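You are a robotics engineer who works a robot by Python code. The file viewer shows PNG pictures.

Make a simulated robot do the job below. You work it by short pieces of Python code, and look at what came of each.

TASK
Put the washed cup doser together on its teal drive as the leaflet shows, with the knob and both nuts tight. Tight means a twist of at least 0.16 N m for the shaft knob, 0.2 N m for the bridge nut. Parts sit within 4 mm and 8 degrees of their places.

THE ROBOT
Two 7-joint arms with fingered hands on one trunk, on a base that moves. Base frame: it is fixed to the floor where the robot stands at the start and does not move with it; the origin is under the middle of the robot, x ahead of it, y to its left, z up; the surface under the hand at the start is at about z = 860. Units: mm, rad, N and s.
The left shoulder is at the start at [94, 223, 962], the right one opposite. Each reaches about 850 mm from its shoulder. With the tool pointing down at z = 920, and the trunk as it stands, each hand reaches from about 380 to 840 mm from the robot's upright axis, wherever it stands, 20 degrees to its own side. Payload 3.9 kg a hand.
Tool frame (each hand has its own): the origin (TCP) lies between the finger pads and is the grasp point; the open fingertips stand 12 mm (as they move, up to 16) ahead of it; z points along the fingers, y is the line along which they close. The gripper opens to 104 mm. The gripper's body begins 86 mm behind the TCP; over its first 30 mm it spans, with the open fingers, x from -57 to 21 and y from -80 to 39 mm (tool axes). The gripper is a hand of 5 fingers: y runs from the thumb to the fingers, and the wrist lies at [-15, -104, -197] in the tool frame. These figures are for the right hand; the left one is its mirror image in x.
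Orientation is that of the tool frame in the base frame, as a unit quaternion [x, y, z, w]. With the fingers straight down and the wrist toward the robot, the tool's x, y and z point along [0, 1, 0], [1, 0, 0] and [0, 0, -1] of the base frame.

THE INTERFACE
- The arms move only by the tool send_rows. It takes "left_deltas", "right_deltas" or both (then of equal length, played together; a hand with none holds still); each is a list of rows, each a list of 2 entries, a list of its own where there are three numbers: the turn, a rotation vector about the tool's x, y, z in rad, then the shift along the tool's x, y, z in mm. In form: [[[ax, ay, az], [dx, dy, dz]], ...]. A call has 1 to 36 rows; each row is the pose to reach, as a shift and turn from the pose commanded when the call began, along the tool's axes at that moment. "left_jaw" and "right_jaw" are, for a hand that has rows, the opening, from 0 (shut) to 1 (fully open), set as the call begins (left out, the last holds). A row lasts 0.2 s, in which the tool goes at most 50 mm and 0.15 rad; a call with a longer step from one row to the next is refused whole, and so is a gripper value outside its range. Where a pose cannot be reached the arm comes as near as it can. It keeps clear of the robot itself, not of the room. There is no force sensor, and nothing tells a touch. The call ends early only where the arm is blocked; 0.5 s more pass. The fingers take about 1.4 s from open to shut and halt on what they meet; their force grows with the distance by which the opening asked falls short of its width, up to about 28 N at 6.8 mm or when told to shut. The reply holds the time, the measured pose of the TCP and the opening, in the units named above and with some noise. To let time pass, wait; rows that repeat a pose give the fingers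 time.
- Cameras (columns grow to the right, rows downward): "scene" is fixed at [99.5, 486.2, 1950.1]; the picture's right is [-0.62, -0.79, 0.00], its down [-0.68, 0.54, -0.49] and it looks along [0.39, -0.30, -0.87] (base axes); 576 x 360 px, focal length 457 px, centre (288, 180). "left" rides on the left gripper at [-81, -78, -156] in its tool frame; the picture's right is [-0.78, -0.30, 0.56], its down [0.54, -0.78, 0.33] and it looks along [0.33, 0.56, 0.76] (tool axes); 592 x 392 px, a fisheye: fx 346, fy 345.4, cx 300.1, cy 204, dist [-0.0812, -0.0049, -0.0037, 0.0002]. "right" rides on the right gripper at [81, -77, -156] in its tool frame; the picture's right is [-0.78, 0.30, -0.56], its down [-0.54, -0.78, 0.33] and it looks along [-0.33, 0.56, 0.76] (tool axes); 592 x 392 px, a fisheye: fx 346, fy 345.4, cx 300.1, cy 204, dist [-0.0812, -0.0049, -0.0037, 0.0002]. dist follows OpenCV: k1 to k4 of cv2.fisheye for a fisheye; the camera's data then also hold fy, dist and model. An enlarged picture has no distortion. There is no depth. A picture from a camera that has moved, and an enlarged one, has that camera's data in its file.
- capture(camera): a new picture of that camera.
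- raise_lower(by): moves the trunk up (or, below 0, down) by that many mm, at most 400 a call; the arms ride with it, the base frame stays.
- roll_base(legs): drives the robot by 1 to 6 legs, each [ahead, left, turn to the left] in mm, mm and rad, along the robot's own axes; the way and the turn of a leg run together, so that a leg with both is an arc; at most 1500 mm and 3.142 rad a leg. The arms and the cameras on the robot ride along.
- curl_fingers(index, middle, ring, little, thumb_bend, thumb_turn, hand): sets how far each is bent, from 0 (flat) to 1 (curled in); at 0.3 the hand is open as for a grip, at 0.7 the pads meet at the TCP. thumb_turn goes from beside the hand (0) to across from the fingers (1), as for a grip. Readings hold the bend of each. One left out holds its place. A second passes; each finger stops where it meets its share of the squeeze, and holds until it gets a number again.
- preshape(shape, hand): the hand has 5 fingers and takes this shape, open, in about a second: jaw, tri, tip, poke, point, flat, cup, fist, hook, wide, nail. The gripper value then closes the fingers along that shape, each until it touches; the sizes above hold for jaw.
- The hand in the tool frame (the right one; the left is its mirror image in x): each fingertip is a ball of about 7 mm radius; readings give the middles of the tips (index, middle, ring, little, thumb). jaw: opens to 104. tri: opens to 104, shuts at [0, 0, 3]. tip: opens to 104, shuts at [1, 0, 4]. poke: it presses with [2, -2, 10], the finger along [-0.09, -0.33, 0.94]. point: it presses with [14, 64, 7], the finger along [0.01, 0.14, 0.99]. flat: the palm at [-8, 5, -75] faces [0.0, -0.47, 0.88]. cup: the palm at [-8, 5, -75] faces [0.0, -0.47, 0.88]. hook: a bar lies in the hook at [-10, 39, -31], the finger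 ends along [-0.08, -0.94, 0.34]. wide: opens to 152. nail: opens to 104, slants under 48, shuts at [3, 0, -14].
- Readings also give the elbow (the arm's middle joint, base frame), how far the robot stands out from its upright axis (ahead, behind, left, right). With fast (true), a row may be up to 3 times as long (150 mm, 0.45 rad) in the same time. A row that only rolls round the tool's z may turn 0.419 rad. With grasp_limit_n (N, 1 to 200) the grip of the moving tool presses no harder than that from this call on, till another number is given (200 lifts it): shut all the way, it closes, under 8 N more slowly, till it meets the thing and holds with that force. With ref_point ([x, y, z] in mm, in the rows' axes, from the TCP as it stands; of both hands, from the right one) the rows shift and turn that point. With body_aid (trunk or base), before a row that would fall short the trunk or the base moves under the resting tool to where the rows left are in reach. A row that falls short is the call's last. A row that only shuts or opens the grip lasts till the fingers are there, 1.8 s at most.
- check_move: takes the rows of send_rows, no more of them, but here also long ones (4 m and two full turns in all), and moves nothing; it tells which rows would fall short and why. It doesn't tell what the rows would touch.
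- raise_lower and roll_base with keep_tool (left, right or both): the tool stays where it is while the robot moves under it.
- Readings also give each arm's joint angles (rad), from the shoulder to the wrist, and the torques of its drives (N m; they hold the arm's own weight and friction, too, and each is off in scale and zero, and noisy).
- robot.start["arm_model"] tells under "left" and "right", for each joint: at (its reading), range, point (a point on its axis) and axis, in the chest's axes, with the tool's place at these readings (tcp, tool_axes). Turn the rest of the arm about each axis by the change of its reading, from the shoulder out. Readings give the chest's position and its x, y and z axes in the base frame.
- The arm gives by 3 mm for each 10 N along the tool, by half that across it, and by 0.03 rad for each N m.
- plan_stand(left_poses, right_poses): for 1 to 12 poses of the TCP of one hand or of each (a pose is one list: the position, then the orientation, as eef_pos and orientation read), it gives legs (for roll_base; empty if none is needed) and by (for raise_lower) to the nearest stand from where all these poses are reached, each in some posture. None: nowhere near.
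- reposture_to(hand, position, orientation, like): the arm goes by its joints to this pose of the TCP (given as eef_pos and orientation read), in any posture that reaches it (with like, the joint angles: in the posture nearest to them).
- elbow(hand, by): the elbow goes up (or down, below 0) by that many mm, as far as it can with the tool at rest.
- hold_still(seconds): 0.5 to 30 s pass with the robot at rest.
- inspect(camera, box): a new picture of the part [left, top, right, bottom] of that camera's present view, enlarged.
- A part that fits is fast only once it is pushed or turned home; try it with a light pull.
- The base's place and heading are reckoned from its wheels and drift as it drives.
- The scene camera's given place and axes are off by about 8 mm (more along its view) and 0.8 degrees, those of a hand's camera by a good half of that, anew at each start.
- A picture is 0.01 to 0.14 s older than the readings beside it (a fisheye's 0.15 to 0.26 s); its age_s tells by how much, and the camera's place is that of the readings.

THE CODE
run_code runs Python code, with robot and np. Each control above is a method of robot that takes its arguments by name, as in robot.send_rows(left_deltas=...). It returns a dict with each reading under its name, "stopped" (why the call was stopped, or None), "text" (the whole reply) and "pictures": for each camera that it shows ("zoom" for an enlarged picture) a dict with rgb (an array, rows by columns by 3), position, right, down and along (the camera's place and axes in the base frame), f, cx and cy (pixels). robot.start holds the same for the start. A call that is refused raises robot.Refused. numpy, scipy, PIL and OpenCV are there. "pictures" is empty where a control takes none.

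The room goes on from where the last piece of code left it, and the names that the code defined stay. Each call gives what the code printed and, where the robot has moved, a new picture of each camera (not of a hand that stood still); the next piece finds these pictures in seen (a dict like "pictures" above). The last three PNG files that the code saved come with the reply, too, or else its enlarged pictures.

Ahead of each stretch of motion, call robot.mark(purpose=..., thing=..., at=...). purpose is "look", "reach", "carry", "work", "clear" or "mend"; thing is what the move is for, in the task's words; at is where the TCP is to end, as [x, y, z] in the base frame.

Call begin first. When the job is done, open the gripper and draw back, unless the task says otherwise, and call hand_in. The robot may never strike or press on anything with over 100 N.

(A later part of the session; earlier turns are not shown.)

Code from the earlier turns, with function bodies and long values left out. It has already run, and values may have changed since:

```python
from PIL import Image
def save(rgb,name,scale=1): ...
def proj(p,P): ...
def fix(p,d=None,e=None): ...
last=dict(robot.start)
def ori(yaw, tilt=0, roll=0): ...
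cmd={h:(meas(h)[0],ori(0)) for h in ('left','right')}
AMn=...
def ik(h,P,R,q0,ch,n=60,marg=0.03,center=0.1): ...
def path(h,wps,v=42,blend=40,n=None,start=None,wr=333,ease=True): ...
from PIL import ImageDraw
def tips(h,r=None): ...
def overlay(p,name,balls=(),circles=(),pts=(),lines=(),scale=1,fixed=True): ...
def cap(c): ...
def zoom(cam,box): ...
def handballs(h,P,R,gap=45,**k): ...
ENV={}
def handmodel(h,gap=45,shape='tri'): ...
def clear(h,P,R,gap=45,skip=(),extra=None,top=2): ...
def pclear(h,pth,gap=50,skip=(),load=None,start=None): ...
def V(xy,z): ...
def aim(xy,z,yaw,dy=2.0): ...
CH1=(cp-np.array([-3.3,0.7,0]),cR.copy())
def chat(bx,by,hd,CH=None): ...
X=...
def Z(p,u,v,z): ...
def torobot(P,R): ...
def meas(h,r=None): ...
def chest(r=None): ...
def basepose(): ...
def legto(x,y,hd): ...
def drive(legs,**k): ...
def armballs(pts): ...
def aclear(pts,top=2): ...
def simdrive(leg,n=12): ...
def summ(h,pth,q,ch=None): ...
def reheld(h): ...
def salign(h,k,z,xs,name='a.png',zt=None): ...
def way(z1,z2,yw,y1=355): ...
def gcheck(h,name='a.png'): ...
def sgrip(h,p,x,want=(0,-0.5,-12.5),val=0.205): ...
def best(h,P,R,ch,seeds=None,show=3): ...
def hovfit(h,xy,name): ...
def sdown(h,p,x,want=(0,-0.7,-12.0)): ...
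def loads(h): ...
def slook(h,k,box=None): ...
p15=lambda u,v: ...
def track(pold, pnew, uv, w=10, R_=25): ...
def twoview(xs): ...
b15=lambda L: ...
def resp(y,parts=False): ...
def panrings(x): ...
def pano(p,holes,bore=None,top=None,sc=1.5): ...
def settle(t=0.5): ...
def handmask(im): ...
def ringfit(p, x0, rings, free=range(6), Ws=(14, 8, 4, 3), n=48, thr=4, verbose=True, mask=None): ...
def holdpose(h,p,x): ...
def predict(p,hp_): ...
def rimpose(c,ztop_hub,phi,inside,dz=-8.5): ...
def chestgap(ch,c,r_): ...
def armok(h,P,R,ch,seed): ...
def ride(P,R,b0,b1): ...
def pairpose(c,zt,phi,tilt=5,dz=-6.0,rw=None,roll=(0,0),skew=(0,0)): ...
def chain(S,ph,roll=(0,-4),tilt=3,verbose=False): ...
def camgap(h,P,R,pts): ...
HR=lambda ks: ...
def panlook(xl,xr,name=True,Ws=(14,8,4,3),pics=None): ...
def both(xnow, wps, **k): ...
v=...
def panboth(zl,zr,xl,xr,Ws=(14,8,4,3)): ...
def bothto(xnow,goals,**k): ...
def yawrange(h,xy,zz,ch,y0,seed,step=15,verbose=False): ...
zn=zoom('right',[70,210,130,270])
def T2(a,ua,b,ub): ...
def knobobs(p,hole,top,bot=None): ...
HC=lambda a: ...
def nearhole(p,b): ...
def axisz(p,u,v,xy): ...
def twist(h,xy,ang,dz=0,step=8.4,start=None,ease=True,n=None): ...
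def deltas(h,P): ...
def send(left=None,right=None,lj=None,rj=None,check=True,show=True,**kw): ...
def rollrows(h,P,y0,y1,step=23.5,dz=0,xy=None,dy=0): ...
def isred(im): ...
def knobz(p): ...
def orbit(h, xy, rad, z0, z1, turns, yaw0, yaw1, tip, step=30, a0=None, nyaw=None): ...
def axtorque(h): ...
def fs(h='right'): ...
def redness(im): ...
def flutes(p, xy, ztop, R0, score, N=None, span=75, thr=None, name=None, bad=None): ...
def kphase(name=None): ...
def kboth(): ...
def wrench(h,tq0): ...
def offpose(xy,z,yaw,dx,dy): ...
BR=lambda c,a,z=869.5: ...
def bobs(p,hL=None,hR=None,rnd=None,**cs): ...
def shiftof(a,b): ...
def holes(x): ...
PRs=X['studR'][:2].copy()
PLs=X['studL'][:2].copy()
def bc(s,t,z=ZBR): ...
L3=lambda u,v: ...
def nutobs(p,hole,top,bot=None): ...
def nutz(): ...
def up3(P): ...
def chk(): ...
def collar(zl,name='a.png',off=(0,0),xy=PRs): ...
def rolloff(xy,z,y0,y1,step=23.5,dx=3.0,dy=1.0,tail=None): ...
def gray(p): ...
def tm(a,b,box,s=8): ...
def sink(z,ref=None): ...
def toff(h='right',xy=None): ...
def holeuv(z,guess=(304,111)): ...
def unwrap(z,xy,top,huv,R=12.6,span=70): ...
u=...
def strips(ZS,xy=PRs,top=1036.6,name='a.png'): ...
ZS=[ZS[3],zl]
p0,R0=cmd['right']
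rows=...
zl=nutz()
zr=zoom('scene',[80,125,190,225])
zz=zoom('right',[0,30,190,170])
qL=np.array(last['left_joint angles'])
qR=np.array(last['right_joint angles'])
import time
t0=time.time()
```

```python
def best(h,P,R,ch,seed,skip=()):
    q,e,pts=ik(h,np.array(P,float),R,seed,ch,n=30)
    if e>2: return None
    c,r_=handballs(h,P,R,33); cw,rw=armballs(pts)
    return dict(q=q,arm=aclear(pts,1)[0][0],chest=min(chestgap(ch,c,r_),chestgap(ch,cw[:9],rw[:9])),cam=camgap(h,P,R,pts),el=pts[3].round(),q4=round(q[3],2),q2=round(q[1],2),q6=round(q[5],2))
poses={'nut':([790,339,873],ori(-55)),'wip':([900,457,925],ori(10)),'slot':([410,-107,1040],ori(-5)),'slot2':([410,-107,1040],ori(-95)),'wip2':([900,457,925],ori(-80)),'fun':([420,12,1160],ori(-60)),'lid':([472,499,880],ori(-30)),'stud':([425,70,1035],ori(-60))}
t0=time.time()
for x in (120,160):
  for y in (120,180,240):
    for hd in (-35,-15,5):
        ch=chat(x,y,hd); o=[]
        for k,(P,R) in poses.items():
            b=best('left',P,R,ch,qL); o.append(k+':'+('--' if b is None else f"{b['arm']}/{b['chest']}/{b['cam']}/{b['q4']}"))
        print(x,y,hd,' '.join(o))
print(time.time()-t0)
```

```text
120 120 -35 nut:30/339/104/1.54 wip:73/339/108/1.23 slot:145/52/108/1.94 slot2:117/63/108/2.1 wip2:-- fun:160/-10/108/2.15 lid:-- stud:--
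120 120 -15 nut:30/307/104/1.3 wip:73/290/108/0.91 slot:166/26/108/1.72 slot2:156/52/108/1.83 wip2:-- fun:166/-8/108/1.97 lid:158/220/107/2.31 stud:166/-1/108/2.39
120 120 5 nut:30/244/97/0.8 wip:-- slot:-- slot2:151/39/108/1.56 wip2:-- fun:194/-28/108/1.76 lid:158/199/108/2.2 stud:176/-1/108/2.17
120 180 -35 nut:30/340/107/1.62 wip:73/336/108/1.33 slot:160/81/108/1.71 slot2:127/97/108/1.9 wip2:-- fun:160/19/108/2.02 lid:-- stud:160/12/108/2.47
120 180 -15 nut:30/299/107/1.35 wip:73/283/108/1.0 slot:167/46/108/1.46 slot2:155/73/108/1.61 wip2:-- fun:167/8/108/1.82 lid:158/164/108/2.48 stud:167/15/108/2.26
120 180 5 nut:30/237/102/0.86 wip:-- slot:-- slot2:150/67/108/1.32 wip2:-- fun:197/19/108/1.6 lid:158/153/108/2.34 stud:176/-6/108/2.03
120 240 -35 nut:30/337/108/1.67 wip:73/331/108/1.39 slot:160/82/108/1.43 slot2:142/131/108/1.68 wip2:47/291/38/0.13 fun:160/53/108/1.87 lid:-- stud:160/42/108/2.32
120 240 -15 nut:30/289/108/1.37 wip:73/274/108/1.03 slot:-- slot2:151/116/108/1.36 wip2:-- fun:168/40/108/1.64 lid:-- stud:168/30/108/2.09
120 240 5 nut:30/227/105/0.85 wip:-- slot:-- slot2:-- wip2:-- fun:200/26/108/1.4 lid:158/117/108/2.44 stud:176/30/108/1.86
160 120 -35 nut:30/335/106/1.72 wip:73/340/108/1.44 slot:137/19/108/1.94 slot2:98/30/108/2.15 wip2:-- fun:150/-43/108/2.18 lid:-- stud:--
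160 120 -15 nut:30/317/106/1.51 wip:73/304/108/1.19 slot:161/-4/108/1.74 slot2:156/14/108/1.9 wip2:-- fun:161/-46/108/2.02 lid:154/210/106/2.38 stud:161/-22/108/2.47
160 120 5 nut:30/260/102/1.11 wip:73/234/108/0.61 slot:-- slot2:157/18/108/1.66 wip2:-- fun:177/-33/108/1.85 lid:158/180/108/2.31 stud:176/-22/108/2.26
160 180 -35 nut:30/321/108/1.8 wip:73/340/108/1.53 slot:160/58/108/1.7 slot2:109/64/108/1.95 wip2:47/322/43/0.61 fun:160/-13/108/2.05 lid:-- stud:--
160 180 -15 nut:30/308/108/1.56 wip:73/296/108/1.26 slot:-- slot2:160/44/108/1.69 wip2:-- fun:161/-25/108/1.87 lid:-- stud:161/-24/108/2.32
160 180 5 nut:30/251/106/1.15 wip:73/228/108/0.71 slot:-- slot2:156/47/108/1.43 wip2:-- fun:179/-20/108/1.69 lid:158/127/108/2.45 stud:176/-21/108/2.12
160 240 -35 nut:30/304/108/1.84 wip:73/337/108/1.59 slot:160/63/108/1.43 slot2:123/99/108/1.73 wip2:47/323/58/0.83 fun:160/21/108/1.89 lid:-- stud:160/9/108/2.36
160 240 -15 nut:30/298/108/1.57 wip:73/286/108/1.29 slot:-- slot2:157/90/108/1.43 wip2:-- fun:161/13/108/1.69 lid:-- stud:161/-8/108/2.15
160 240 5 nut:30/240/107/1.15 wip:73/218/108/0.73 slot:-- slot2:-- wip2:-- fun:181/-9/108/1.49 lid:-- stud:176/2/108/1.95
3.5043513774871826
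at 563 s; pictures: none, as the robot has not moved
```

```python
poses={'nut':([790,339,873],ori(-55)),'wip':([900,457,925],ori(10)),'slot':([410,-107,1040],ori(-5)),'slotH':([410,-107,1110],ori(-5)),'fun':([420,12,1160],ori(-60))}
t0=time.time()
for x in (40,70,100):
  for y in (200,250,300):
    for hd in (-50,-38,-26):
        ch=chat(x,y,hd); o=[]
        for k,(P,R) in poses.items():
            b=best('left',P,R,ch,qL); o.append(k+':'+('--' if b is None else f"{b['arm']}/{b['chest']}/{b['q4']}"))
        if '--' in o[1] or '--' in o[2]: print(x,y,hd,'no',o[1],o[2]); continue
        yr=yawrange('left',PLs,1035,ch,-70,qL)
        lid=[yy for yy in (-150,-110,-70,-30,10,50) if best('left',[472,499,880],ori(yy),ch,qL)]
        print(x,y,hd,' '.join(o),yr,lid)
print(time.time()-t0)
```

```text
40 200 -50 nut:30/336/1.36 wip:73/340/0.99 slot:161/143/1.8 slotH:163/124/1.67 fun:163/84/2.03 [65, -175] [-150]
40 200 -38 nut:30/334/1.27 wip:73/321/0.87 slot:169/130/1.62 slotH:169/107/1.48 fun:169/94/1.9 [80, -160] [-150, -110, -70]
40 200 -26 nut:30/305/1.08 wip:73/282/0.56 slot:179/104/1.43 slotH:181/77/1.28 fun:181/100/1.75 [95, -160] [-150, -110, -70, -30]
40 250 -50 nut:30/339/1.42 wip:73/339/1.08 slot:163/156/1.6 slotH:163/135/1.46 fun:163/108/1.92 [65, -175] [-150, -110]
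40 250 -38 nut:30/328/1.3 wip:73/316/0.93 slot:170/126/1.39 slotH:170/99/1.24 fun:170/119/1.77 [80, -160] [-150, -110, -70]
40 250 -26 nut:30/298/1.1 wip:73/276/0.62 slot:179/92/1.17 slotH:183/65/1.0 fun:183/121/1.61 [95, -160] [-150, -110, -70, -30]
40 300 -50 nut:30/340/1.44 wip:73/337/1.12 slot:164/155/1.36 slotH:164/128/1.21 fun:164/133/1.78 [80, -175] [-150, -110]
40 300 -38 nut:30/321/1.31 wip:73/309/0.95 slot:171/113/1.11 slotH:171/86/0.93 fun:171/139/1.62 [80, -160] [-150, -110, -70]
40 300 -26 no wip:73/268/0.62 slot:--
70 200 -50 nut:30/331/1.51 wip:73/339/1.19 slot:158/125/1.82 slotH:160/106/1.68 fun:160/65/2.07 [-70, -175] [-150]
70 200 -38 nut:30/338/1.43 wip:73/330/1.09 slot:163/114/1.64 slotH:163/90/1.5 fun:163/67/1.95 [80, -175] [-150, -110]
70 200 -26 nut:30/313/1.27 wip:73/297/0.88 slot:170/91/1.46 slotH:170/64/1.32 fun:170/73/1.81 [80, -160] [-150, -110, -70, -30]
70 250 -50 nut:30/336/1.56 wip:73/340/1.26 slot:160/141/1.61 slotH:160/118/1.47 fun:160/81/1.96 [65, -175] [-150]
70 250 -38 nut:30/334/1.46 wip:73/325/1.14 slot:163/113/1.41 slotH:163/86/1.27 fun:163/96/1.82 [80, -175] [-150, -110, -70]
70 250 -26 nut:30/306/1.29 wip:73/291/0.92 slot:172/82/1.2 slotH:172/55/1.04 fun:172/95/1.66 [80, -160] [-150, -110, -70]
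70 300 -50 nut:30/339/1.59 wip:73/340/1.3 slot:161/141/1.38 slotH:161/114/1.23 fun:161/111/1.82 [80, -175] [-150]
70 300 -38 nut:30/327/1.47 wip:73/318/1.16 slot:164/103/1.14 slotH:164/75/0.96 fun:164/119/1.66 [80, -175] [-150, -110, -70]
70 300 -26 no wip:73/282/0.92 slot:--
100 200 -50 nut:30/323/1.65 wip:72/335/1.36 slot:153/109/1.83 slotH:160/89/1.69 fun:160/36/2.1 None []
100 200 -38 nut:30/340/1.58 wip:73/336/1.28 slot:160/98/1.66 slotH:160/74/1.52 fun:160/42/1.98 [-40, -175] [-150, -110]
100 200 -26 nut:30/320/1.44 wip:73/308/1.11 slot:164/77/1.49 slotH:164/50/1.35 fun:164/46/1.86 [80, -175] [-150, -110, -70]
100 250 -50 nut:30/331/1.7 wip:73/338/1.43 slot:160/126/1.62 slotH:160/102/1.48 fun:160/56/1.98 [65, -190] [-150]
100 250 -38 nut:30/338/1.61 wip:73/332/1.32 slot:160/98/1.43 slotH:160/71/1.28 fun:160/73/1.85 [80, -175] [-150, -110]
100 250 -26 nut:30/312/1.45 wip:73/301/1.14 slot:164/71/1.23 slotH:164/43/1.07 fun:164/68/1.71 [80, -175] [-150, -110, -70]
100 300 -50 nut:30/337/1.73 wip:73/340/1.47 slot:160/126/1.38 slotH:160/99/1.23 fun:160/91/1.85 [80, -190] [-150]
100 300 -38 nut:30/332/1.62 wip:73/325/1.34 slot:161/92/1.15 slotH:161/64/0.98 fun:161/100/1.7 [80, -175] [-150, -110]
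100 300 -26 no wip:73/292/1.14 slot:--
17.347158432006836
at 563 s; pictures: none, as the robot has not moved
```

```python
leg=legto(45,235,-38); print(leg); simdrive(leg)
b0=basepose(); b1=np.array([45,235,-38.])
for h in ('left','right'):
    P,R=ride(*cmd[h],b0,b1); print(h,P.round(),R.apply([0,1,0]).round(2), last[h+'_elbow'])
print([ (k,v) for k,v in last.items() if 'stand' in k or 'out' in k or 'ahead' in k]); print(last['text'][-500:])
s=cap('scene'); save(s['rgb'],'a.png',1.7)
```

```text
[-84.91296931627835, 249.61986499527046, -0.6668919691147175]
end [ 45. 235.   0.] [((27, np.float64(0.18)), ('righthand', 'nutR')), ((34, np.float64(0.27)), ('righthand', 'studR')), ((43, np.float64(0.09)), ('righthand', 'bridge')), ((52, np.float64(0.27)), ('righthand', 'postR')), ((71, np.float64(1.0)), ('lefthand', 'bridge')), ((76, np.float64(1.0)), ('chest', 'table'))]
left [ 517.  144. 1077.] [-0.32 -0.95  0.  ] [248.7, 483.5, 1146.3]
right [ 257. -108. 1073.] [ 0.44 -0.9   0.  ] [284.3, -432.6, 1273.5]
[("right joints allow a turn about the tool's z of", [1.92, -4.363]), ('stands out', [498.0, 415.0, 574.0, 477.0])]
8]]
right_joint angles: [2.538, 0.67, -1.717, 2.192, 1.703, -1.73, 1.869]
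right_joint torques: [10.57, -2.68, 5.19, -4.3, -0.87, -0.01, -0.01]
right_elbow: [284.3, -432.6, 1273.5]
right joints allow a turn about the tool's z of: [1.92, -4.363]
trunk travel left (down, up): [-199.0, 193.0]
robot x, y, heading: [53.9, -26.3, 0.009]
stands out: [498.0, 415.0, 574.0, 477.0]
chest position: [59.9, -22.0, 1080.7]
chest axes: [[0.9909, 0.008, -0.1346], [-0.0082, 1.0, -0.0007], [0.1346, 0.0018, 0.9909]]
at 563 s; pictures: a.png
```

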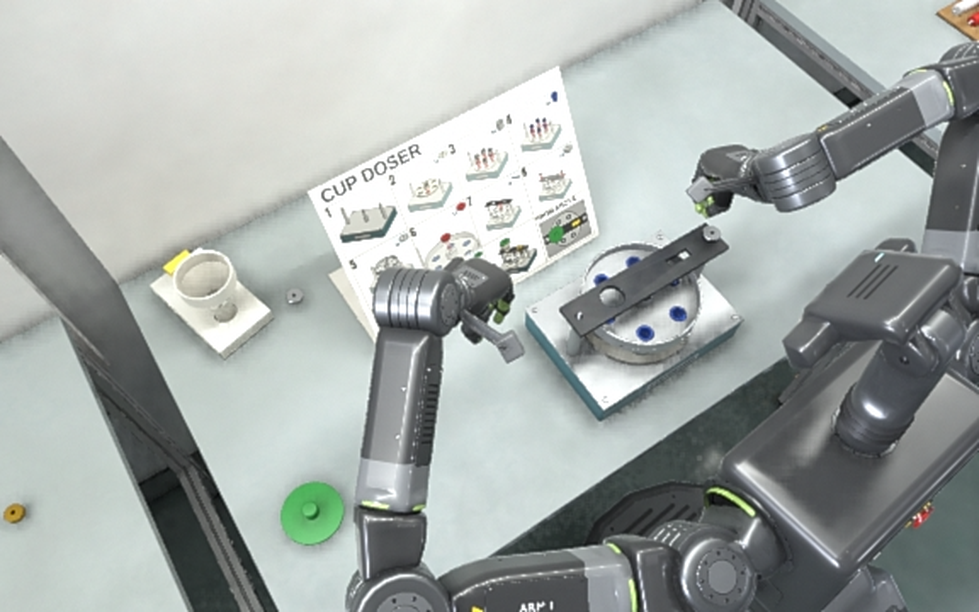

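```python
robot.mark(purpose='reach',thing='bridge nut',at=torobot(np.array([790.4,339.2,873]),ori(-55))[0].tolist())
r=drive([leg])
s=cap('scene'); pl=cap('left'); pr=cap('right')
save(pl['rgb'],'a.png',1.5); save(pr['rgb'],'b.png',1.5)
print({k:np.round(v,1).tolist() for k,v in X.items()})
```

```text
clock 566.0 stopped None base [52.1, 244.2, -0.659] chest [60.1, 240.5, 1080.5]
left [ 517.46  152.87 1075.7 ] err [ 1.81 -2.72 -1.5 ] [ 0.04  0.06 -0.07] gap 22.1 q [ 2.11  1.08 -1.45  1.8   2.15 -1.39 -0.4 ]
right [ 257.8  -100.85 1075.9 ] err [ 1.63 -4.27  3.3 ] [0.   0.   0.32] gap 2.0 q [ 2.54  0.67 -1.72  2.19  1.7  -1.73  1.87]
[ 44.15 246.7  -38.06]
{'sFL': [514.1, 68.4, 915.4], 'sNL': [337.1, 83.6, 915.5], 'sNR': [316.8, -163.2, 915.5], 'shaft': [415.0, -47.5, 993.6], 'studL': [424.9, 70.0, 1029.0], 'studR': [404.9, -165.1, 1029.0], 'red': [734.3, -232.3, 874.3], 'nutL': [790.3, 338.9, 875.4], 'nutR': [595.5, -491.6, 875.4], 'cupB': [681.5, 328.8, 891.1], 'cupC': [688.5, 428.5, 891.0], 'cupD': [646.5, 523.6, 891.1], 'b1': [590.9, 438.7, 895.1], 'b3': [352.2, -274.3, 895.2], 'panhub': [770.9, -449.9, 889.5], 'leafBL': [613.2, 286.7, 863.3], 'leafBR': [579.3, -129.7, 863.1], 'funnel': [821.1, 442.2, 997.4], 'brhole': [380.9, -360.2, 869.6], 'dh0': [463.6, 233.1, 868.3], 'dh1': [419.6, 192.7, 868.3], 'dh2': [362.0, 210.5, 868.3], 'dh3': [348.7, 269.4, 868.3], 'dh4': [450.7, 291.9, 868.3], 'hub': [406.0, 251.3, 888.2], 'sFR': [493.2, -178.0, 915.6], 'b2': [620.8, -218.8, 895.0], 'cupE': [530.8, -275.5, 891.1], 'brround': [437.6, -365.1, 869.6], 'tl0': [442.9, 235.8, 930.0], 'tl1': [444.4, 254.3, 929.5], 'tl4': [368.8, 250.7, 931.1], 'tr0': [547.9, -242.9, 1027.6], 'tr1': [557.7, -257.2, 1028.4], 'tr4': [491.0, -292.1, 1029.1], 'cupF': [840.2, -177.9, 891.1], 'footR':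 [770.3, -144.9, 861.5], 'brhole2': [614.9, -380.4, 869.6]}
at 566 s; pictures: scene, right, left, a.png, b.png
```

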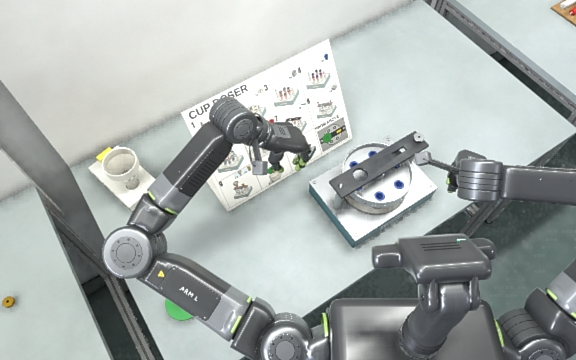

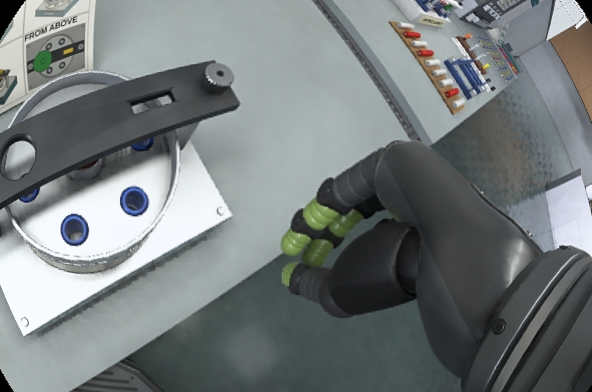

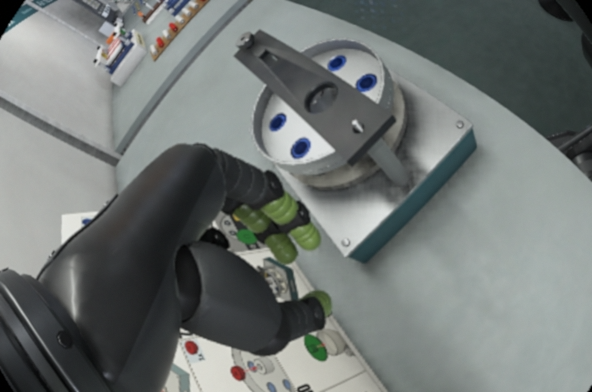

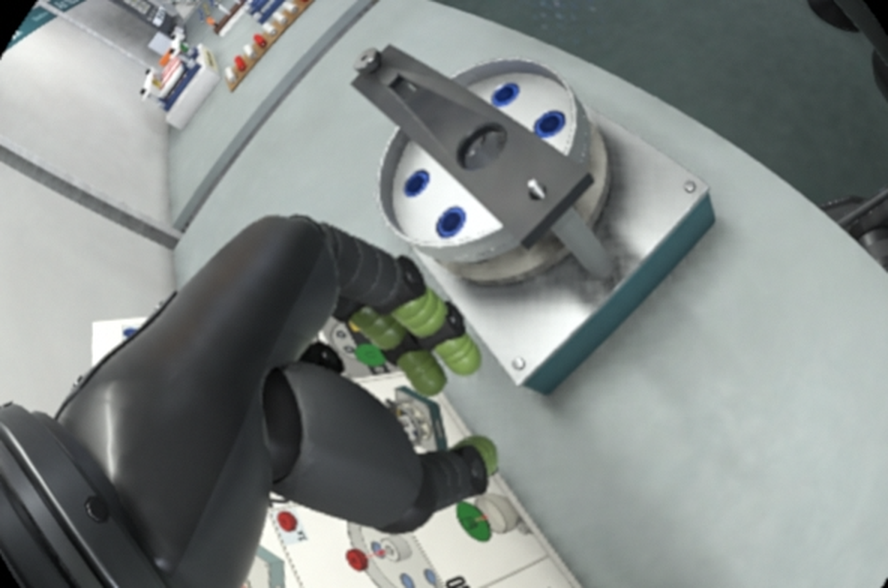

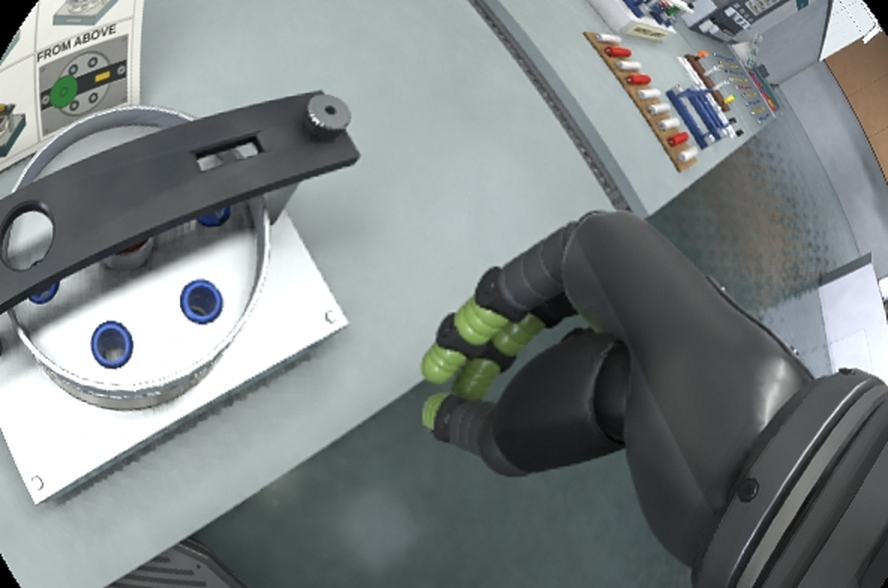

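```python
X['nutRs']=V(PRs,1036.6)
def spots(cam,p,names,half=14):
    out=[]; ims=[]
    for n in names:
        u,v=proj(fix(p),X[n]); z=zoom(cam,[u-half,v-half,u+half,v+half]); out.append(z)
        uv=proj(fix(z),X[n]); im=Image.fromarray(z['rgb'].astype(np.uint8)); d=ImageDraw.Draw(im); d.line([uv[0]-8,uv[1],uv[0]+8,uv[1]],fill=(255,0,0)); d.line([uv[0],uv[1]-8,uv[0],uv[1]+8],fill=(255,0,0))
        ims.append(np.array(im.resize((296,296),Image.LANCZOS)))
    return out,np.hstack(ims)
zL,a=spots('left',pl,['sFL','sNL','studL']); zR,b=spots('right',pr,['sNR','sNL','nutRs'])
save(np.vstack([a,b]),'a.png',1); print(zL[0]['rgb'].shape)
```

```text
(592, 592, 3)
at 566 s; pictures: a.png
```

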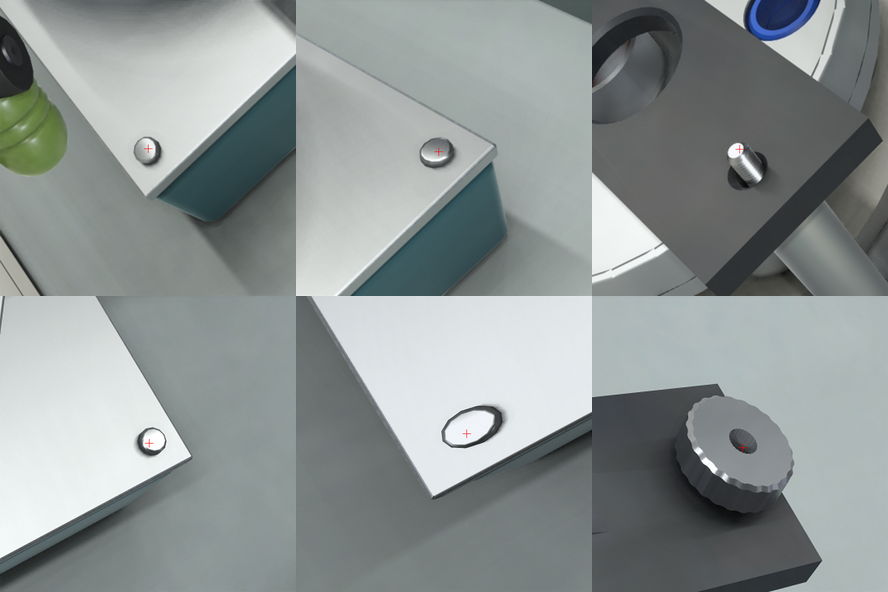

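```python
NL=np.array([790.4,339.2]); ch=chest(); qL=np.array(last['left_joint angles'])
for yaw in (-30,-40,-50,-60,-70,-80,-90,-100,-120):
    P,R=aim(NL,873,yaw,1.2); b=best('left',P,R,ch,qL)
    print(yaw,clear('left',P,R,38,skip=('table','nutL'),top=3), None if b is None else (b['q'].round(2).tolist(),b['arm'],b['cam'],b['el']))
```

```text
-30 [(3.1, 'funnel'), (13.4, 'leaf'), (28.9, 'rack')] ([1.71, 1.4, -1.59, 1.5, 1.39, -0.93, 0.3], 54, 108, array([ 476.,  598., 1076.]))
-40 [(-1.2, 'funnel'), (23.8, 'rack'), (32.1, 'leaf')] ([1.7, 1.39, -1.58, 1.43, 1.57, -0.91, 0.0], 43, 108, array([ 477.,  597., 1075.]))
-50 [(-6.1, 'funnel'), (18.8, 'rack'), (30.8, 'foot')] ([1.68, 1.37, -1.55, 1.35, 1.74, -0.93, -0.29], 33, 108, array([ 481.,  592., 1074.]))
-60 [(-9.9, 'funnel'), (14.2, 'rack'), (28.1, 'foot')] ([1.65, 1.34, -1.52, 1.25, 1.89, -1.0, -0.57], 26, 105, array([ 487.,  583., 1072.]))
-70 [(-15.6, 'funnel'), (10.6, 'rack'), (26.7, 'foot')] ([1.62, 1.3, -1.48, 1.14, 2.0, -1.1, -0.82], 22, 97, array([ 495.,  571., 1069.]))
-80 [(-18.3, 'funnel'), (8.8, 'rack'), (26.2, 'foot')] ([1.6, 1.24, -1.43, 1.01, 2.07, -1.23, -1.05], 21, 84, array([ 505.,  554., 1066.]))
-90 [(-18.9, 'funnel'), (9.2, 'rack'), (26.5, 'funnelneck')] ([1.6, 1.16, -1.4, 0.87, 2.1, -1.38, -1.25], 21, 67, array([ 516.,  533., 1063.]))
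-100 [(-18.8, 'funnel'), (10.4, 'rack'), (23.8, 'funnelneck')] ([1.61, 1.07, -1.38, 0.7, 2.1, -1.53, -1.46], 21, 50, array([ 528.,  505., 1062.]))
-120 [(-13.0, 'funnel'), (15.4, 'rack'), (25.5, 'funnelneck')] None
at 566 s; pictures: none, as the robot has not moved
```

```python
print(handmodel('left',38).round().astype(int).tolist())
res=[]
for yaw in range(-60,-9,5):
  for tilt in (-5,0,5,10,15):
    for roll in (-12,-9,-6,-3,0,3,6,9,12):
        R=ori(yaw,tilt,roll); P=V(NL,873)+R.apply([0,1.2,0]); c=clear('left',P,R,38,skip=('table','nutL'),top=2)
        res.append((c[0][0],yaw,tilt,roll,c))
for lim in (0,3.1,6.1,8,10,13,20):
    r_=[x for x in res if np.hypot(x[2],x[3])<=lim]; print(lim,max(r_))
```

```text
[[-8, 26, 4, 7], [-8, 30, -2, 7], [-8, 33, -8, 8], [-8, 37, -14, 8], [-9, 36, -23, 8], [-10, 36, -31, 9], [-10, 36, -40, 9], [-10, 34, -54, 10], [-10, 32, -68, 10], [-10, 30, -82, 11], [8, 26, 4, 7], [8, 30, -2, 7], [8, 33, -8, 8], [8, 37, -14, 8], [11, 36, -23, 8], [14, 36, -31, 9], [17, 36, -40, 9], [16, 34, -54, 10], [14, 32, -68, 10], [11, 30, -82, 11], [25, -5, -60, 7], [26, 1, -56, 7], [26, 6, -51, 8], [27, 12, -47, 8], [28, 20, -47, 8], [28, 27, -48, 9], [29, 35, -48, 9], [29, 33, -60, 10], [30, 30, -73, 10], [30, 28, -85, 11], [37, -5, -66, 7], [38, 0, -62, 7], [40, 5, -59, 8], [41, 10, -55, 8], [43, 17, -56, 8], [44, 23, -57, 9], [46, 30, -58, 9], [46, 27, -69, 10], [47, 25, -79, 10], [47, 22, -90, 11], [0, -26, 3, 7], [0, -28, -4, 8], [0, -31, -11, 8], [0, -33, -18, 9], [0, -35, -30, 10], [0, -37, -43, 10], [0, -39, -55, 11], [0, -42, -65, 13], [0, -45, -75, 16], [0, -48, -85, 18], [1, -47, -95, 19], [2, -46, -105, 21], [3, -45, -115, 22], [40, 22, -92, 17], [40, 11, -101, 18], [40, 1, -109, 18], [40, -10, -118, 19], [38, -22, -124, 21], [35, -33,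 -129, 22], [33, -45, -135, 24], [18, 22, -92, 17], [18, 11, -101, 18], [18, 1, -109, 18], [18, -10, -118, 19], [18, -22, -124, 21], [18, -33, -129, 22], [18, -45, -135, 24], [-4, 22, -92, 17], [-4, 11, -101, 18], [-4, 1, -109, 18], [-4, -10, -118, 19], [-2, -22, -124, 21], [0, -33, -129, 22], [2, -45, -135, 24], [15, -62, -145, 38], [15, -76, -162, 41], [15, -90, -180, 45], [15, -104, -197, 48], [-81, -77, -156, 18], [-88, -89, -172, 20], [-75, -92, -178, 9], [-60, -89, -174, 9], [-45, -86, -169, 9], [-30, -83, -164, 9], [-15, -80, -160, 9]]
0 (4.1, -25, 0, 0, [(4.1, 'leaf'), (4.5, 'funnel')])
3.1 (8.2, -35, 0, 3, [(8.2, 'funnel'), (17.5, 'leaf')])
6.1 (13.0, -35, 0, 6, [(13.0, 'leaf'), (14.7, 'funnel')])
8 (14.1, -45, -5, 6, [(14.1, 'funnel'), (22.3, 'leaf')])
10 (18.8, -40, 0, 9, [(18.8, 'leaf'), (19.6, 'funnel')])
13 (23.5, -40, 5, 12, [(23.5, 'leaf'), (24.2, 'funnel')])
20 (24.2, -35, 15, 12, [(24.2, 'funnel'), (26.0, 'leaf')])
at 566 s; pictures: none, as the robot has not moved
```

```python
RN=ori(-35,0,5); PN=V(NL,873)+RN.apply([0,1.2,0])
hov=PN+RN.apply([0,0,-40])
pL=path('left',[(np.array([560,290,1050.]),ori(-75)),(np.array([690,365,985.]),ori(-45,0,3)),(PN+RN.apply([0,-12,-70]),RN),(hov,RN)],blend=60)
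pclear('left',pL,38,skip=('table',)); print(summ('left',pL,qL))
VR=(np.array([245,-290,1075.]),ori(45))
pR=path('right',[VR],n=len(pL)); pclear('right',pR,10); print(summ('right',pR,last['right_joint angles']))
print(robot.check_move(left_deltas=deltas('left',pL),right_deltas=deltas('right',pR))['text'])
```

```text
left 15 rows, clear [(26.5, 'leaf', 9), (28.4, 'funnel', 12), (28.9, 'nutL', 14), (81.9, 'bridge', 0)]
(array([ 1.92,  1.39, -1.71,  1.52,  1.39, -1.02,  0.21]), array([ 478.,  596., 1090.]), 0, (73, 'leaf', 14), np.float64(1.43))
right 15 rows, clear [(103.7, 'pan', 0), (113.0, 'bridge', 5), (117.4, 'nutR', 4), (130.2, 'studR', 5)]
(array([ 2.1 ,  1.  , -1.54,  1.34,  2.26, -1.62, -0.95]), array([ -78., -276., 1151.]), 0, (268, 'bridge', 0), np.float64(1.71))
every row is in reach
left fingertips at the last pose, as now bent (base frame): [[808.0, 316.0, 908.0], [819.0, 330.0, 910.0], [803.0, 353.0, 971.0], [809.0, 363.0, 978.0], [782.0, 344.0, 910.0]]
right fingertips at the last pose, as now bent (base frame): [[257.0, -286.0, 1073.0], [269.0, -298.0, 1073.0], [270.0, -320.0, 1133.0], [277.0, -328.0, 1139.0], [251.0, -303.0, 1074.0]]
at 566 s; pictures: scene
```

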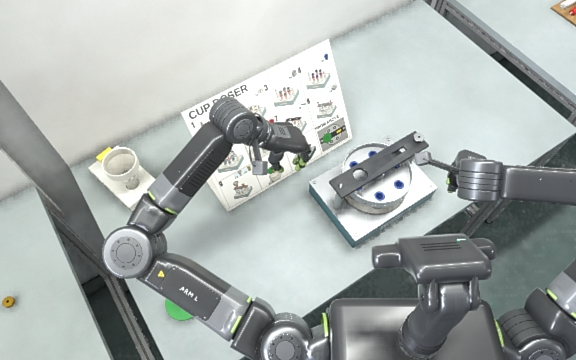

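```python
z=zoom('scene',[0,70,200,360]); im=255*(z['rgb']/255.)**0.7; z2=dict(z); z2['rgb']=im
overlay(z2,'a.png',balls=[(np.array([478,596,1090.]),55)],lines=[[(990,600,861),(990,600,1500)],[(700,660,861),(700,660,1500)],[(480,680,861),(480,680,1500)]],scale=1.7)
```

```text
at 566 s; pictures: a.png
```

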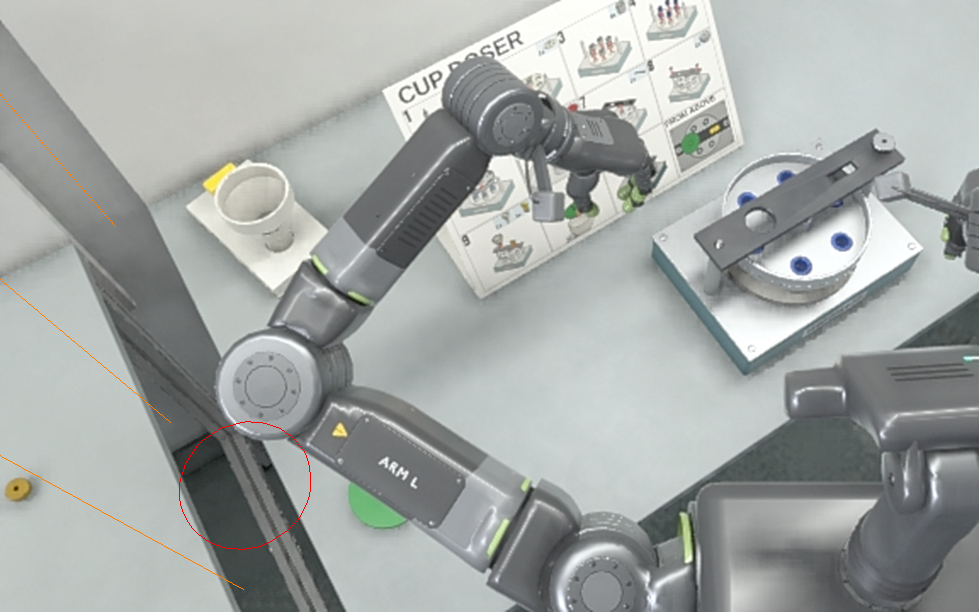

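```python
robot.mark(purpose='reach',thing='bridge nut',at=torobot(PN,RN)[0].tolist())
send(left=pL+[pL[-1]],right=pR+[pR[-1]],lj=0.36,rj=0.2)
pl=cap('left'); pr=cap('right')
overlay(pl,'a.png',circles=[(V(NL,875.4),12.8),(X['funnel'],43)],scale=1.5)
u,v=proj(fix(pl),V(NL,875)); zn=zoom('left',[u-50,v-50,u+50,v+50]); overlay(zn,'b.png',circles=[(V(NL,875.4),3.3)],scale=1.5)
```

```text
Traceback (most recent call last):
  File "code400", line 2, in <module>
    send(left=pL+[pL[-1]],right=pR+[pR[-1]],lj=0.36,rj=0.2)
    ~~~~^^^^^^^^^^^^^^^^^^^^^^^^^^^^^^^^^^^^^^^^^^^^^^^^^^^
  File "code316", line 22, in send
    r=robot.send_rows(**a,**kw)
Refused: row 3 steps farther than a row can; nothing moved
at 566 s; pictures: scene
```

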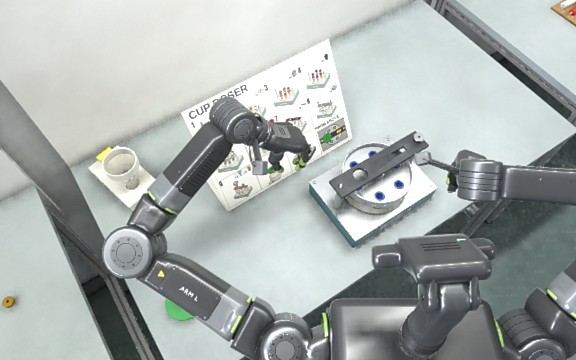

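```python
pR=path('right',[VR],v=48)
pL=path('left',[(np.array([560,290,1050.]),ori(-75)),(np.array([690,365,985.]),ori(-45,0,3)),(PN+RN.apply([0,-12,-70]),RN),(hov,RN)],blend=60,n=len(pR))
send(left=pL+[pL[-1]],right=pR+[pR[-1]],lj=0.36,rj=0.2)
pl=cap('left'); pr=cap('right')
overlay(pl,'a.png',circles=[(V(NL,875.4),12.8),(X['funnel'],43)],scale=1.5)
u,v=proj(fix(pl),V(NL,875)); zn=zoom('left',[u-50,v-50,u+50,v+50]); overlay(zn,'b.png',circles=[(V(NL,875.4),3.3)],scale=1.5)
```

```text
clock 569.9 stopped None base [52.1, 244.3, -0.659] chest [58.8, 238.1, 1083.5]
left [792.42 331.31 912.9 ] err [ 3.03 -4.35  0.05] [-0.   -0.04 -0.23] gap 36.0 q [ 1.83  1.38 -1.63  1.51  1.38 -1.02  0.21]
right [ 246.86 -296.19 1076.3 ] err [ 1.86 -6.19  1.3 ] [0.26 0.02 0.28] gap 20.5 q [ 2.09  0.99 -1.54  1.31  2.27 -1.63 -0.97]
at 570 s; pictures: scene, right, left, a.png, b.png
```

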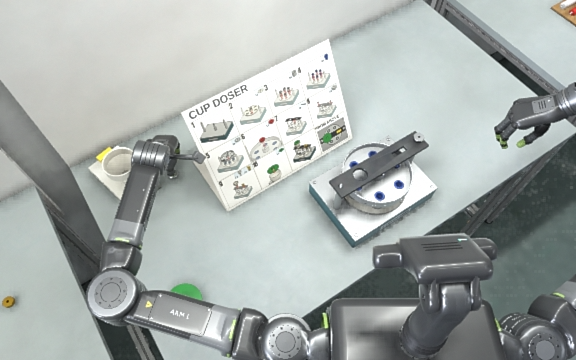

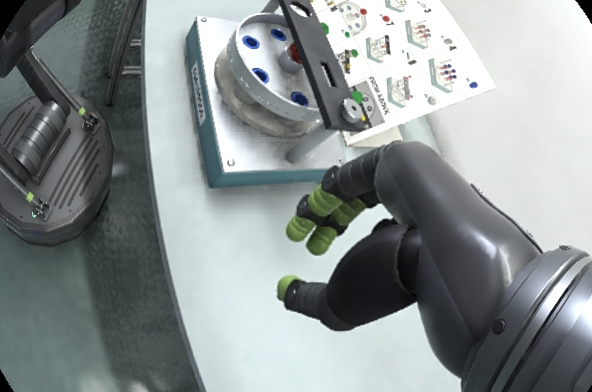

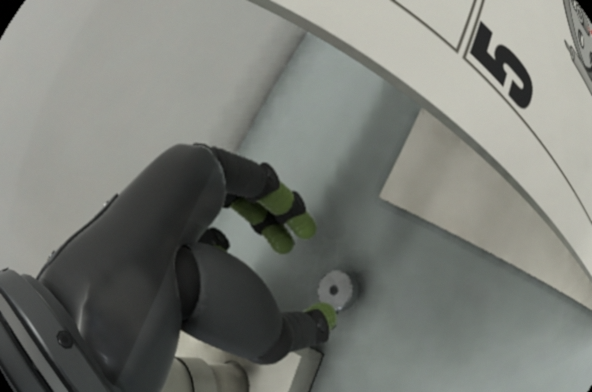

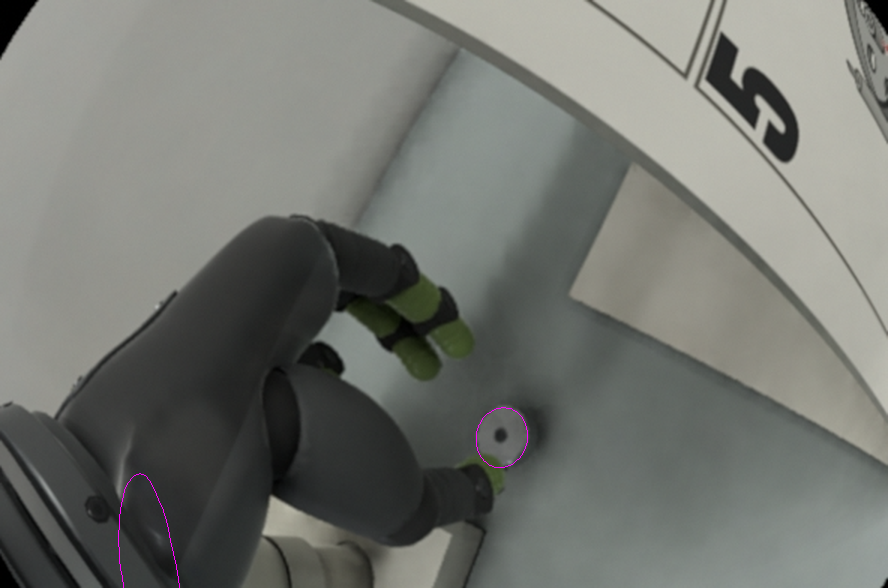

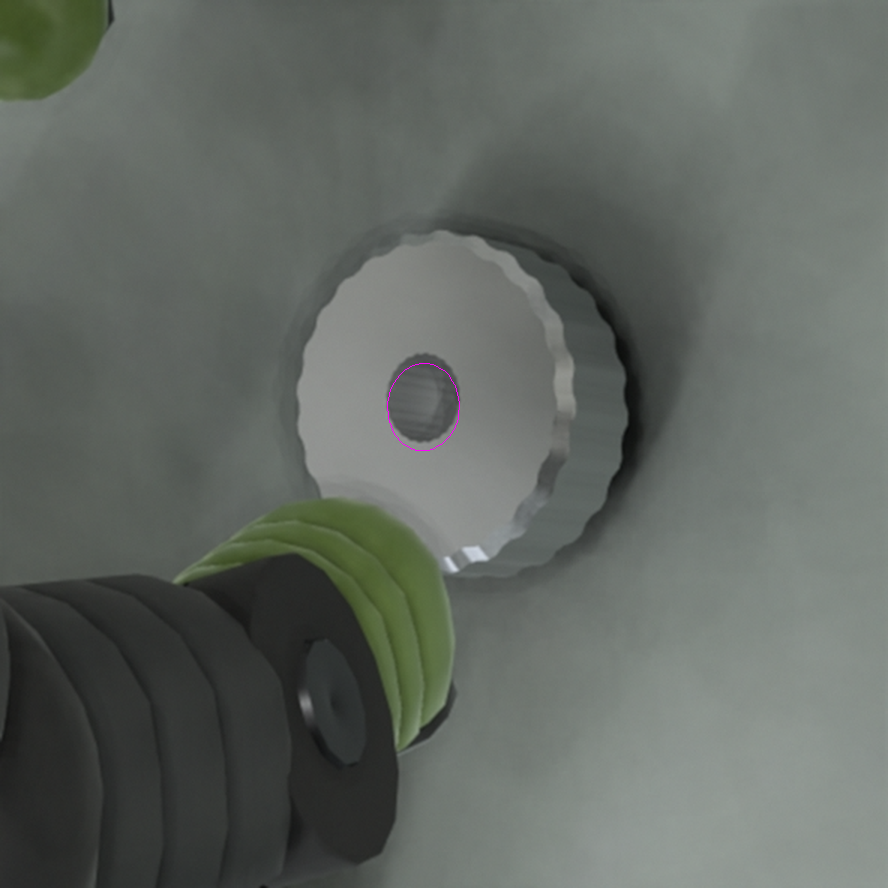

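```python
NLm=Z(zn,*p15((424,398)),875.4) if False else Z(zn,(424+.5)/1.5-.5,(398+.5)/1.5-.5,875.4); print(NLm)
_,c,Rl,hs=ENV['leaf']; edge=[c+Rl.apply([0,hs[1],t]) for t in np.linspace(-hs[2],hs[2],30)]
overlay(pl,'a.png',lines=[edge],circles=[(V(X['funnel'],900),20),(V(X['funnel'],882),18)],scale=1.5)
print(pl['position'], edge[0],edge[-1])
```

```text
[790.71 338.57 875.4 ]
[ 673.2   298.45 1060.01] [610.25 284.95 862.53] [ 756.45  274.78 1123.92]
at 570 s; pictures: a.png
```

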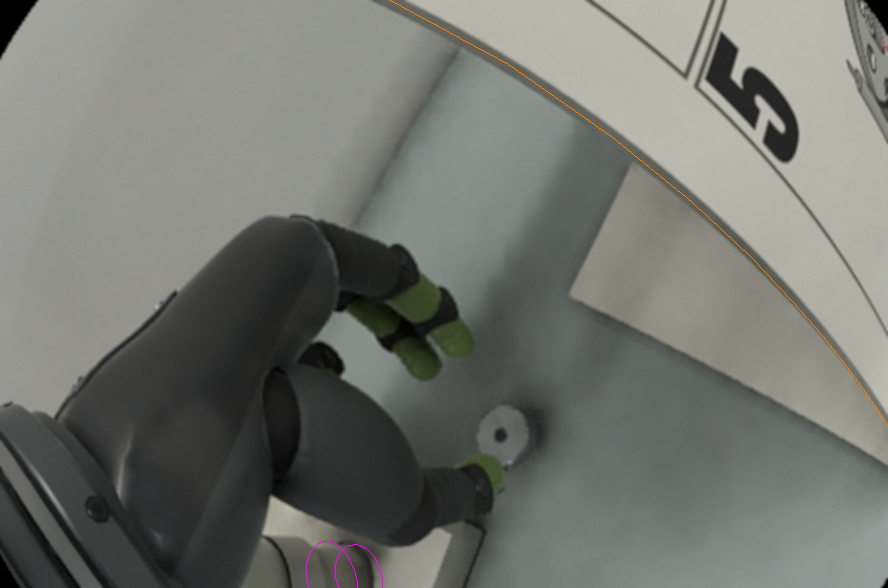

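```python
cmd['left']=(cmd['left'][0]+[2.4,-3.6,0],cmd['left'][1]); cmd['right']=(cmd['right'][0]+[1.8,-5.2,0.8],cmd['right'][1])
NL=NLm[:2]; PN=V(NL,873.3)+RN.apply([0,1.2,0])
pL=path('left',[(PN+RN.apply([0,0,-18]),RN),(PN,RN)],v=14,blend=10); pclear('left',pL,38,skip=('table','nutL'))
send(left=pL+[pL[-1]]); print(tips('left').round(1)[[0,1,4]],toff('left',NL))
pl=cap('left'); u,v=proj(fix(pl),V(NL,875)); zn=zoom('left',[u-50,v-50,u+50,v+50]); overlay(zn,'b.png',circles=[(V(NL,875.4),3.3)],scale=1.5)
zs=zoom('scene',[80,110,240,210]); save(zs['rgb'],'a.png',1.6)
```

```text
left 5 rows, clear [(13.0, 'funnel', 4), (13.8, 'leaf', 4), (27.7, 'rack', 4)]
clock 571.2 stopped None base [52.1, 244.3, -0.659] chest [58.7, 238.1, 1083.6]
left [790.35 337.62 873.1 ] err [-1.34 -0.26 -0.2 ] [-0.   -0.04 -0.23] gap 36.3 q [ 1.75  1.4  -1.66  1.52  1.36 -0.92  0.22]
right [ 246.66 -296.19 1076.4 ] err [-0.14 -0.99  0.6 ] [0.26 0.02 0.28] gap 20.5 q [ 2.09  0.99 -1.54  1.31  2.27 -1.63 -0.97]
[[807.  315.1 868.6]
 [816.9 329.7 870.6]
 [768.2 353.  870.2]] (array([ 1. , -0.3]), np.float64(873.1))
at 571 s; pictures: scene, left, b.png, a.png
```

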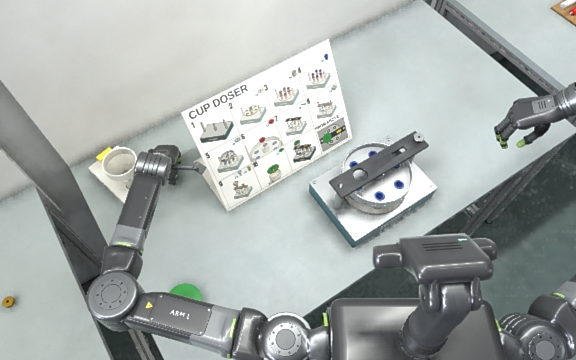

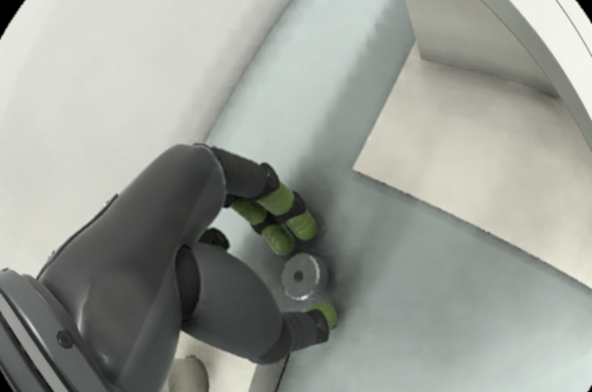

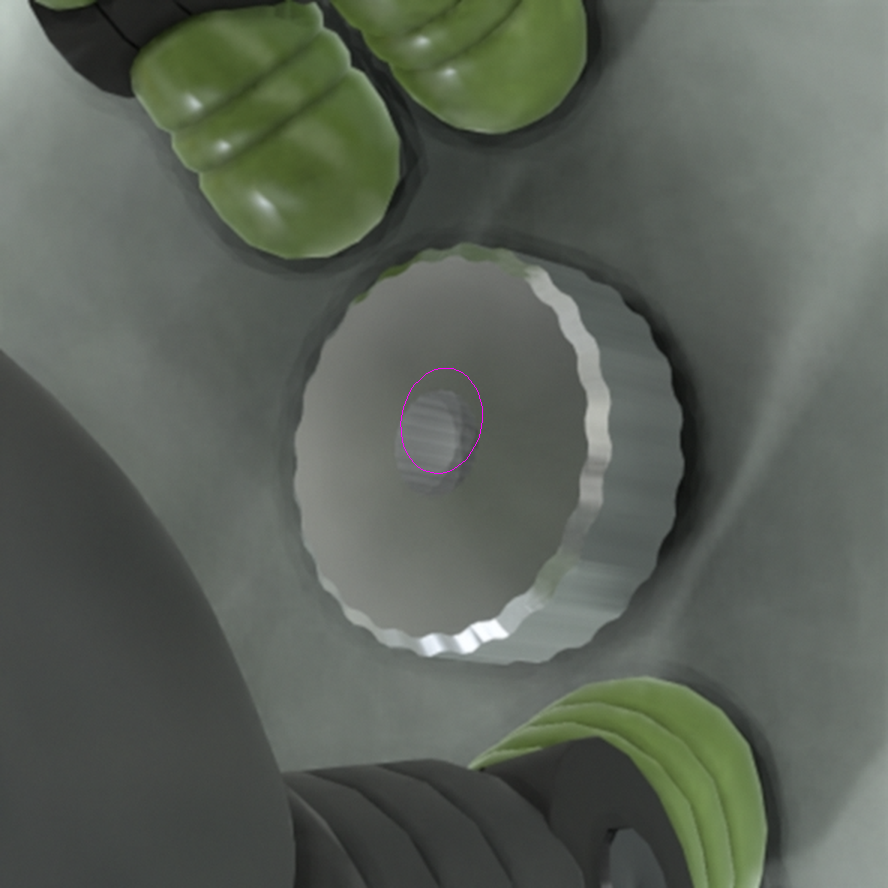

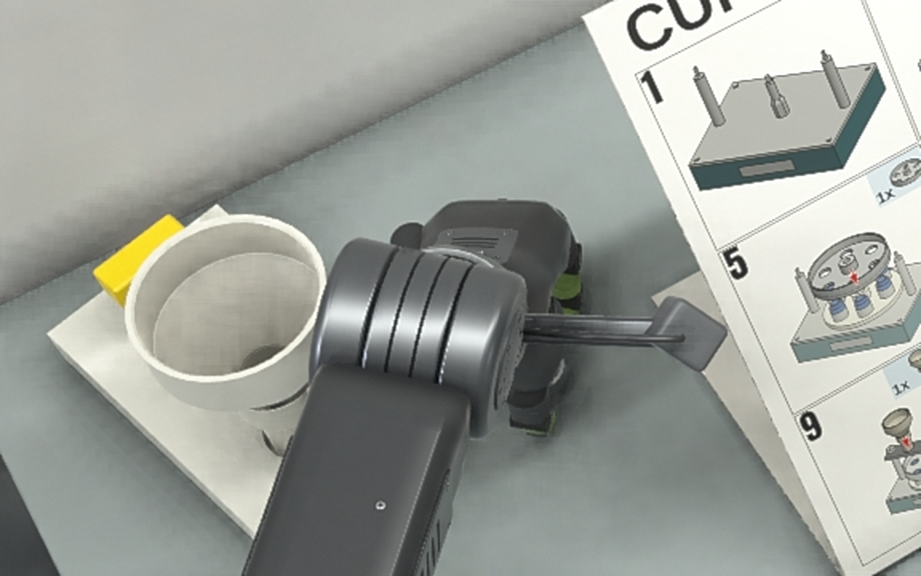

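```python
g=(PN+[0,0,0.5],RN)
send(left=[g,g,g],lj=0.165,grasp_limit_n=10,show=False); print(fs('left'))
robot.mark(purpose='carry',thing='bridge nut',at=torobot(V(PLs,1038),RN)[0].tolist())
pL=path('left',[(PN+RN.apply([0,0,-35]),RN)],v=12)
send(left=pL+[pL[-1]]); print(fs('left'))
pl=cap('left'); P,R=meas('left'); u,v=proj(fix(pl),P+R.apply([0,-1,-2.4])); zn=zoom('left',[u-50,v-50,u+50,v+50]); save(zn['rgb'],'b.png',1.5)
```

```text
gap 19.2 tips [[-8.5, 14.9, 4.3], [9.2, 17.3, 3.4], [0.3, -18.1, 3.2]] err [-0.5 -0.9 -1. ] tq [-0.44, 0.83, 0.01] Mz 0.01
clock 574.9 stopped None base [52.1, 244.3, -0.659] chest [58.9, 238.2, 1083.5]
left [787.14 335.04 908.4 ] err [-2.81 -0.35  0.23] [-0.   -0.04 -0.23] gap 19.8 q [ 1.8   1.4  -1.6   1.54  1.37 -1.02  0.22]
right [ 246.96 -296.09 1076.4 ] err [ 0.16 -0.89  0.6 ] [0.26 0.02 0.28] gap 20.5 q [ 2.09  0.99 -1.54  1.31  2.27 -1.63 -0.97]
gap 19.8 tips [[-8.5, 14.9, 4.3], [7.5, 17.0, 3.4], [0.3, -18.1, 3.2]] err [-2.8 -0.3  0.2] tq [-0.25, 0.82, -0.08] Mz -0.14
at 575 s; pictures: scene, left, b.png
```

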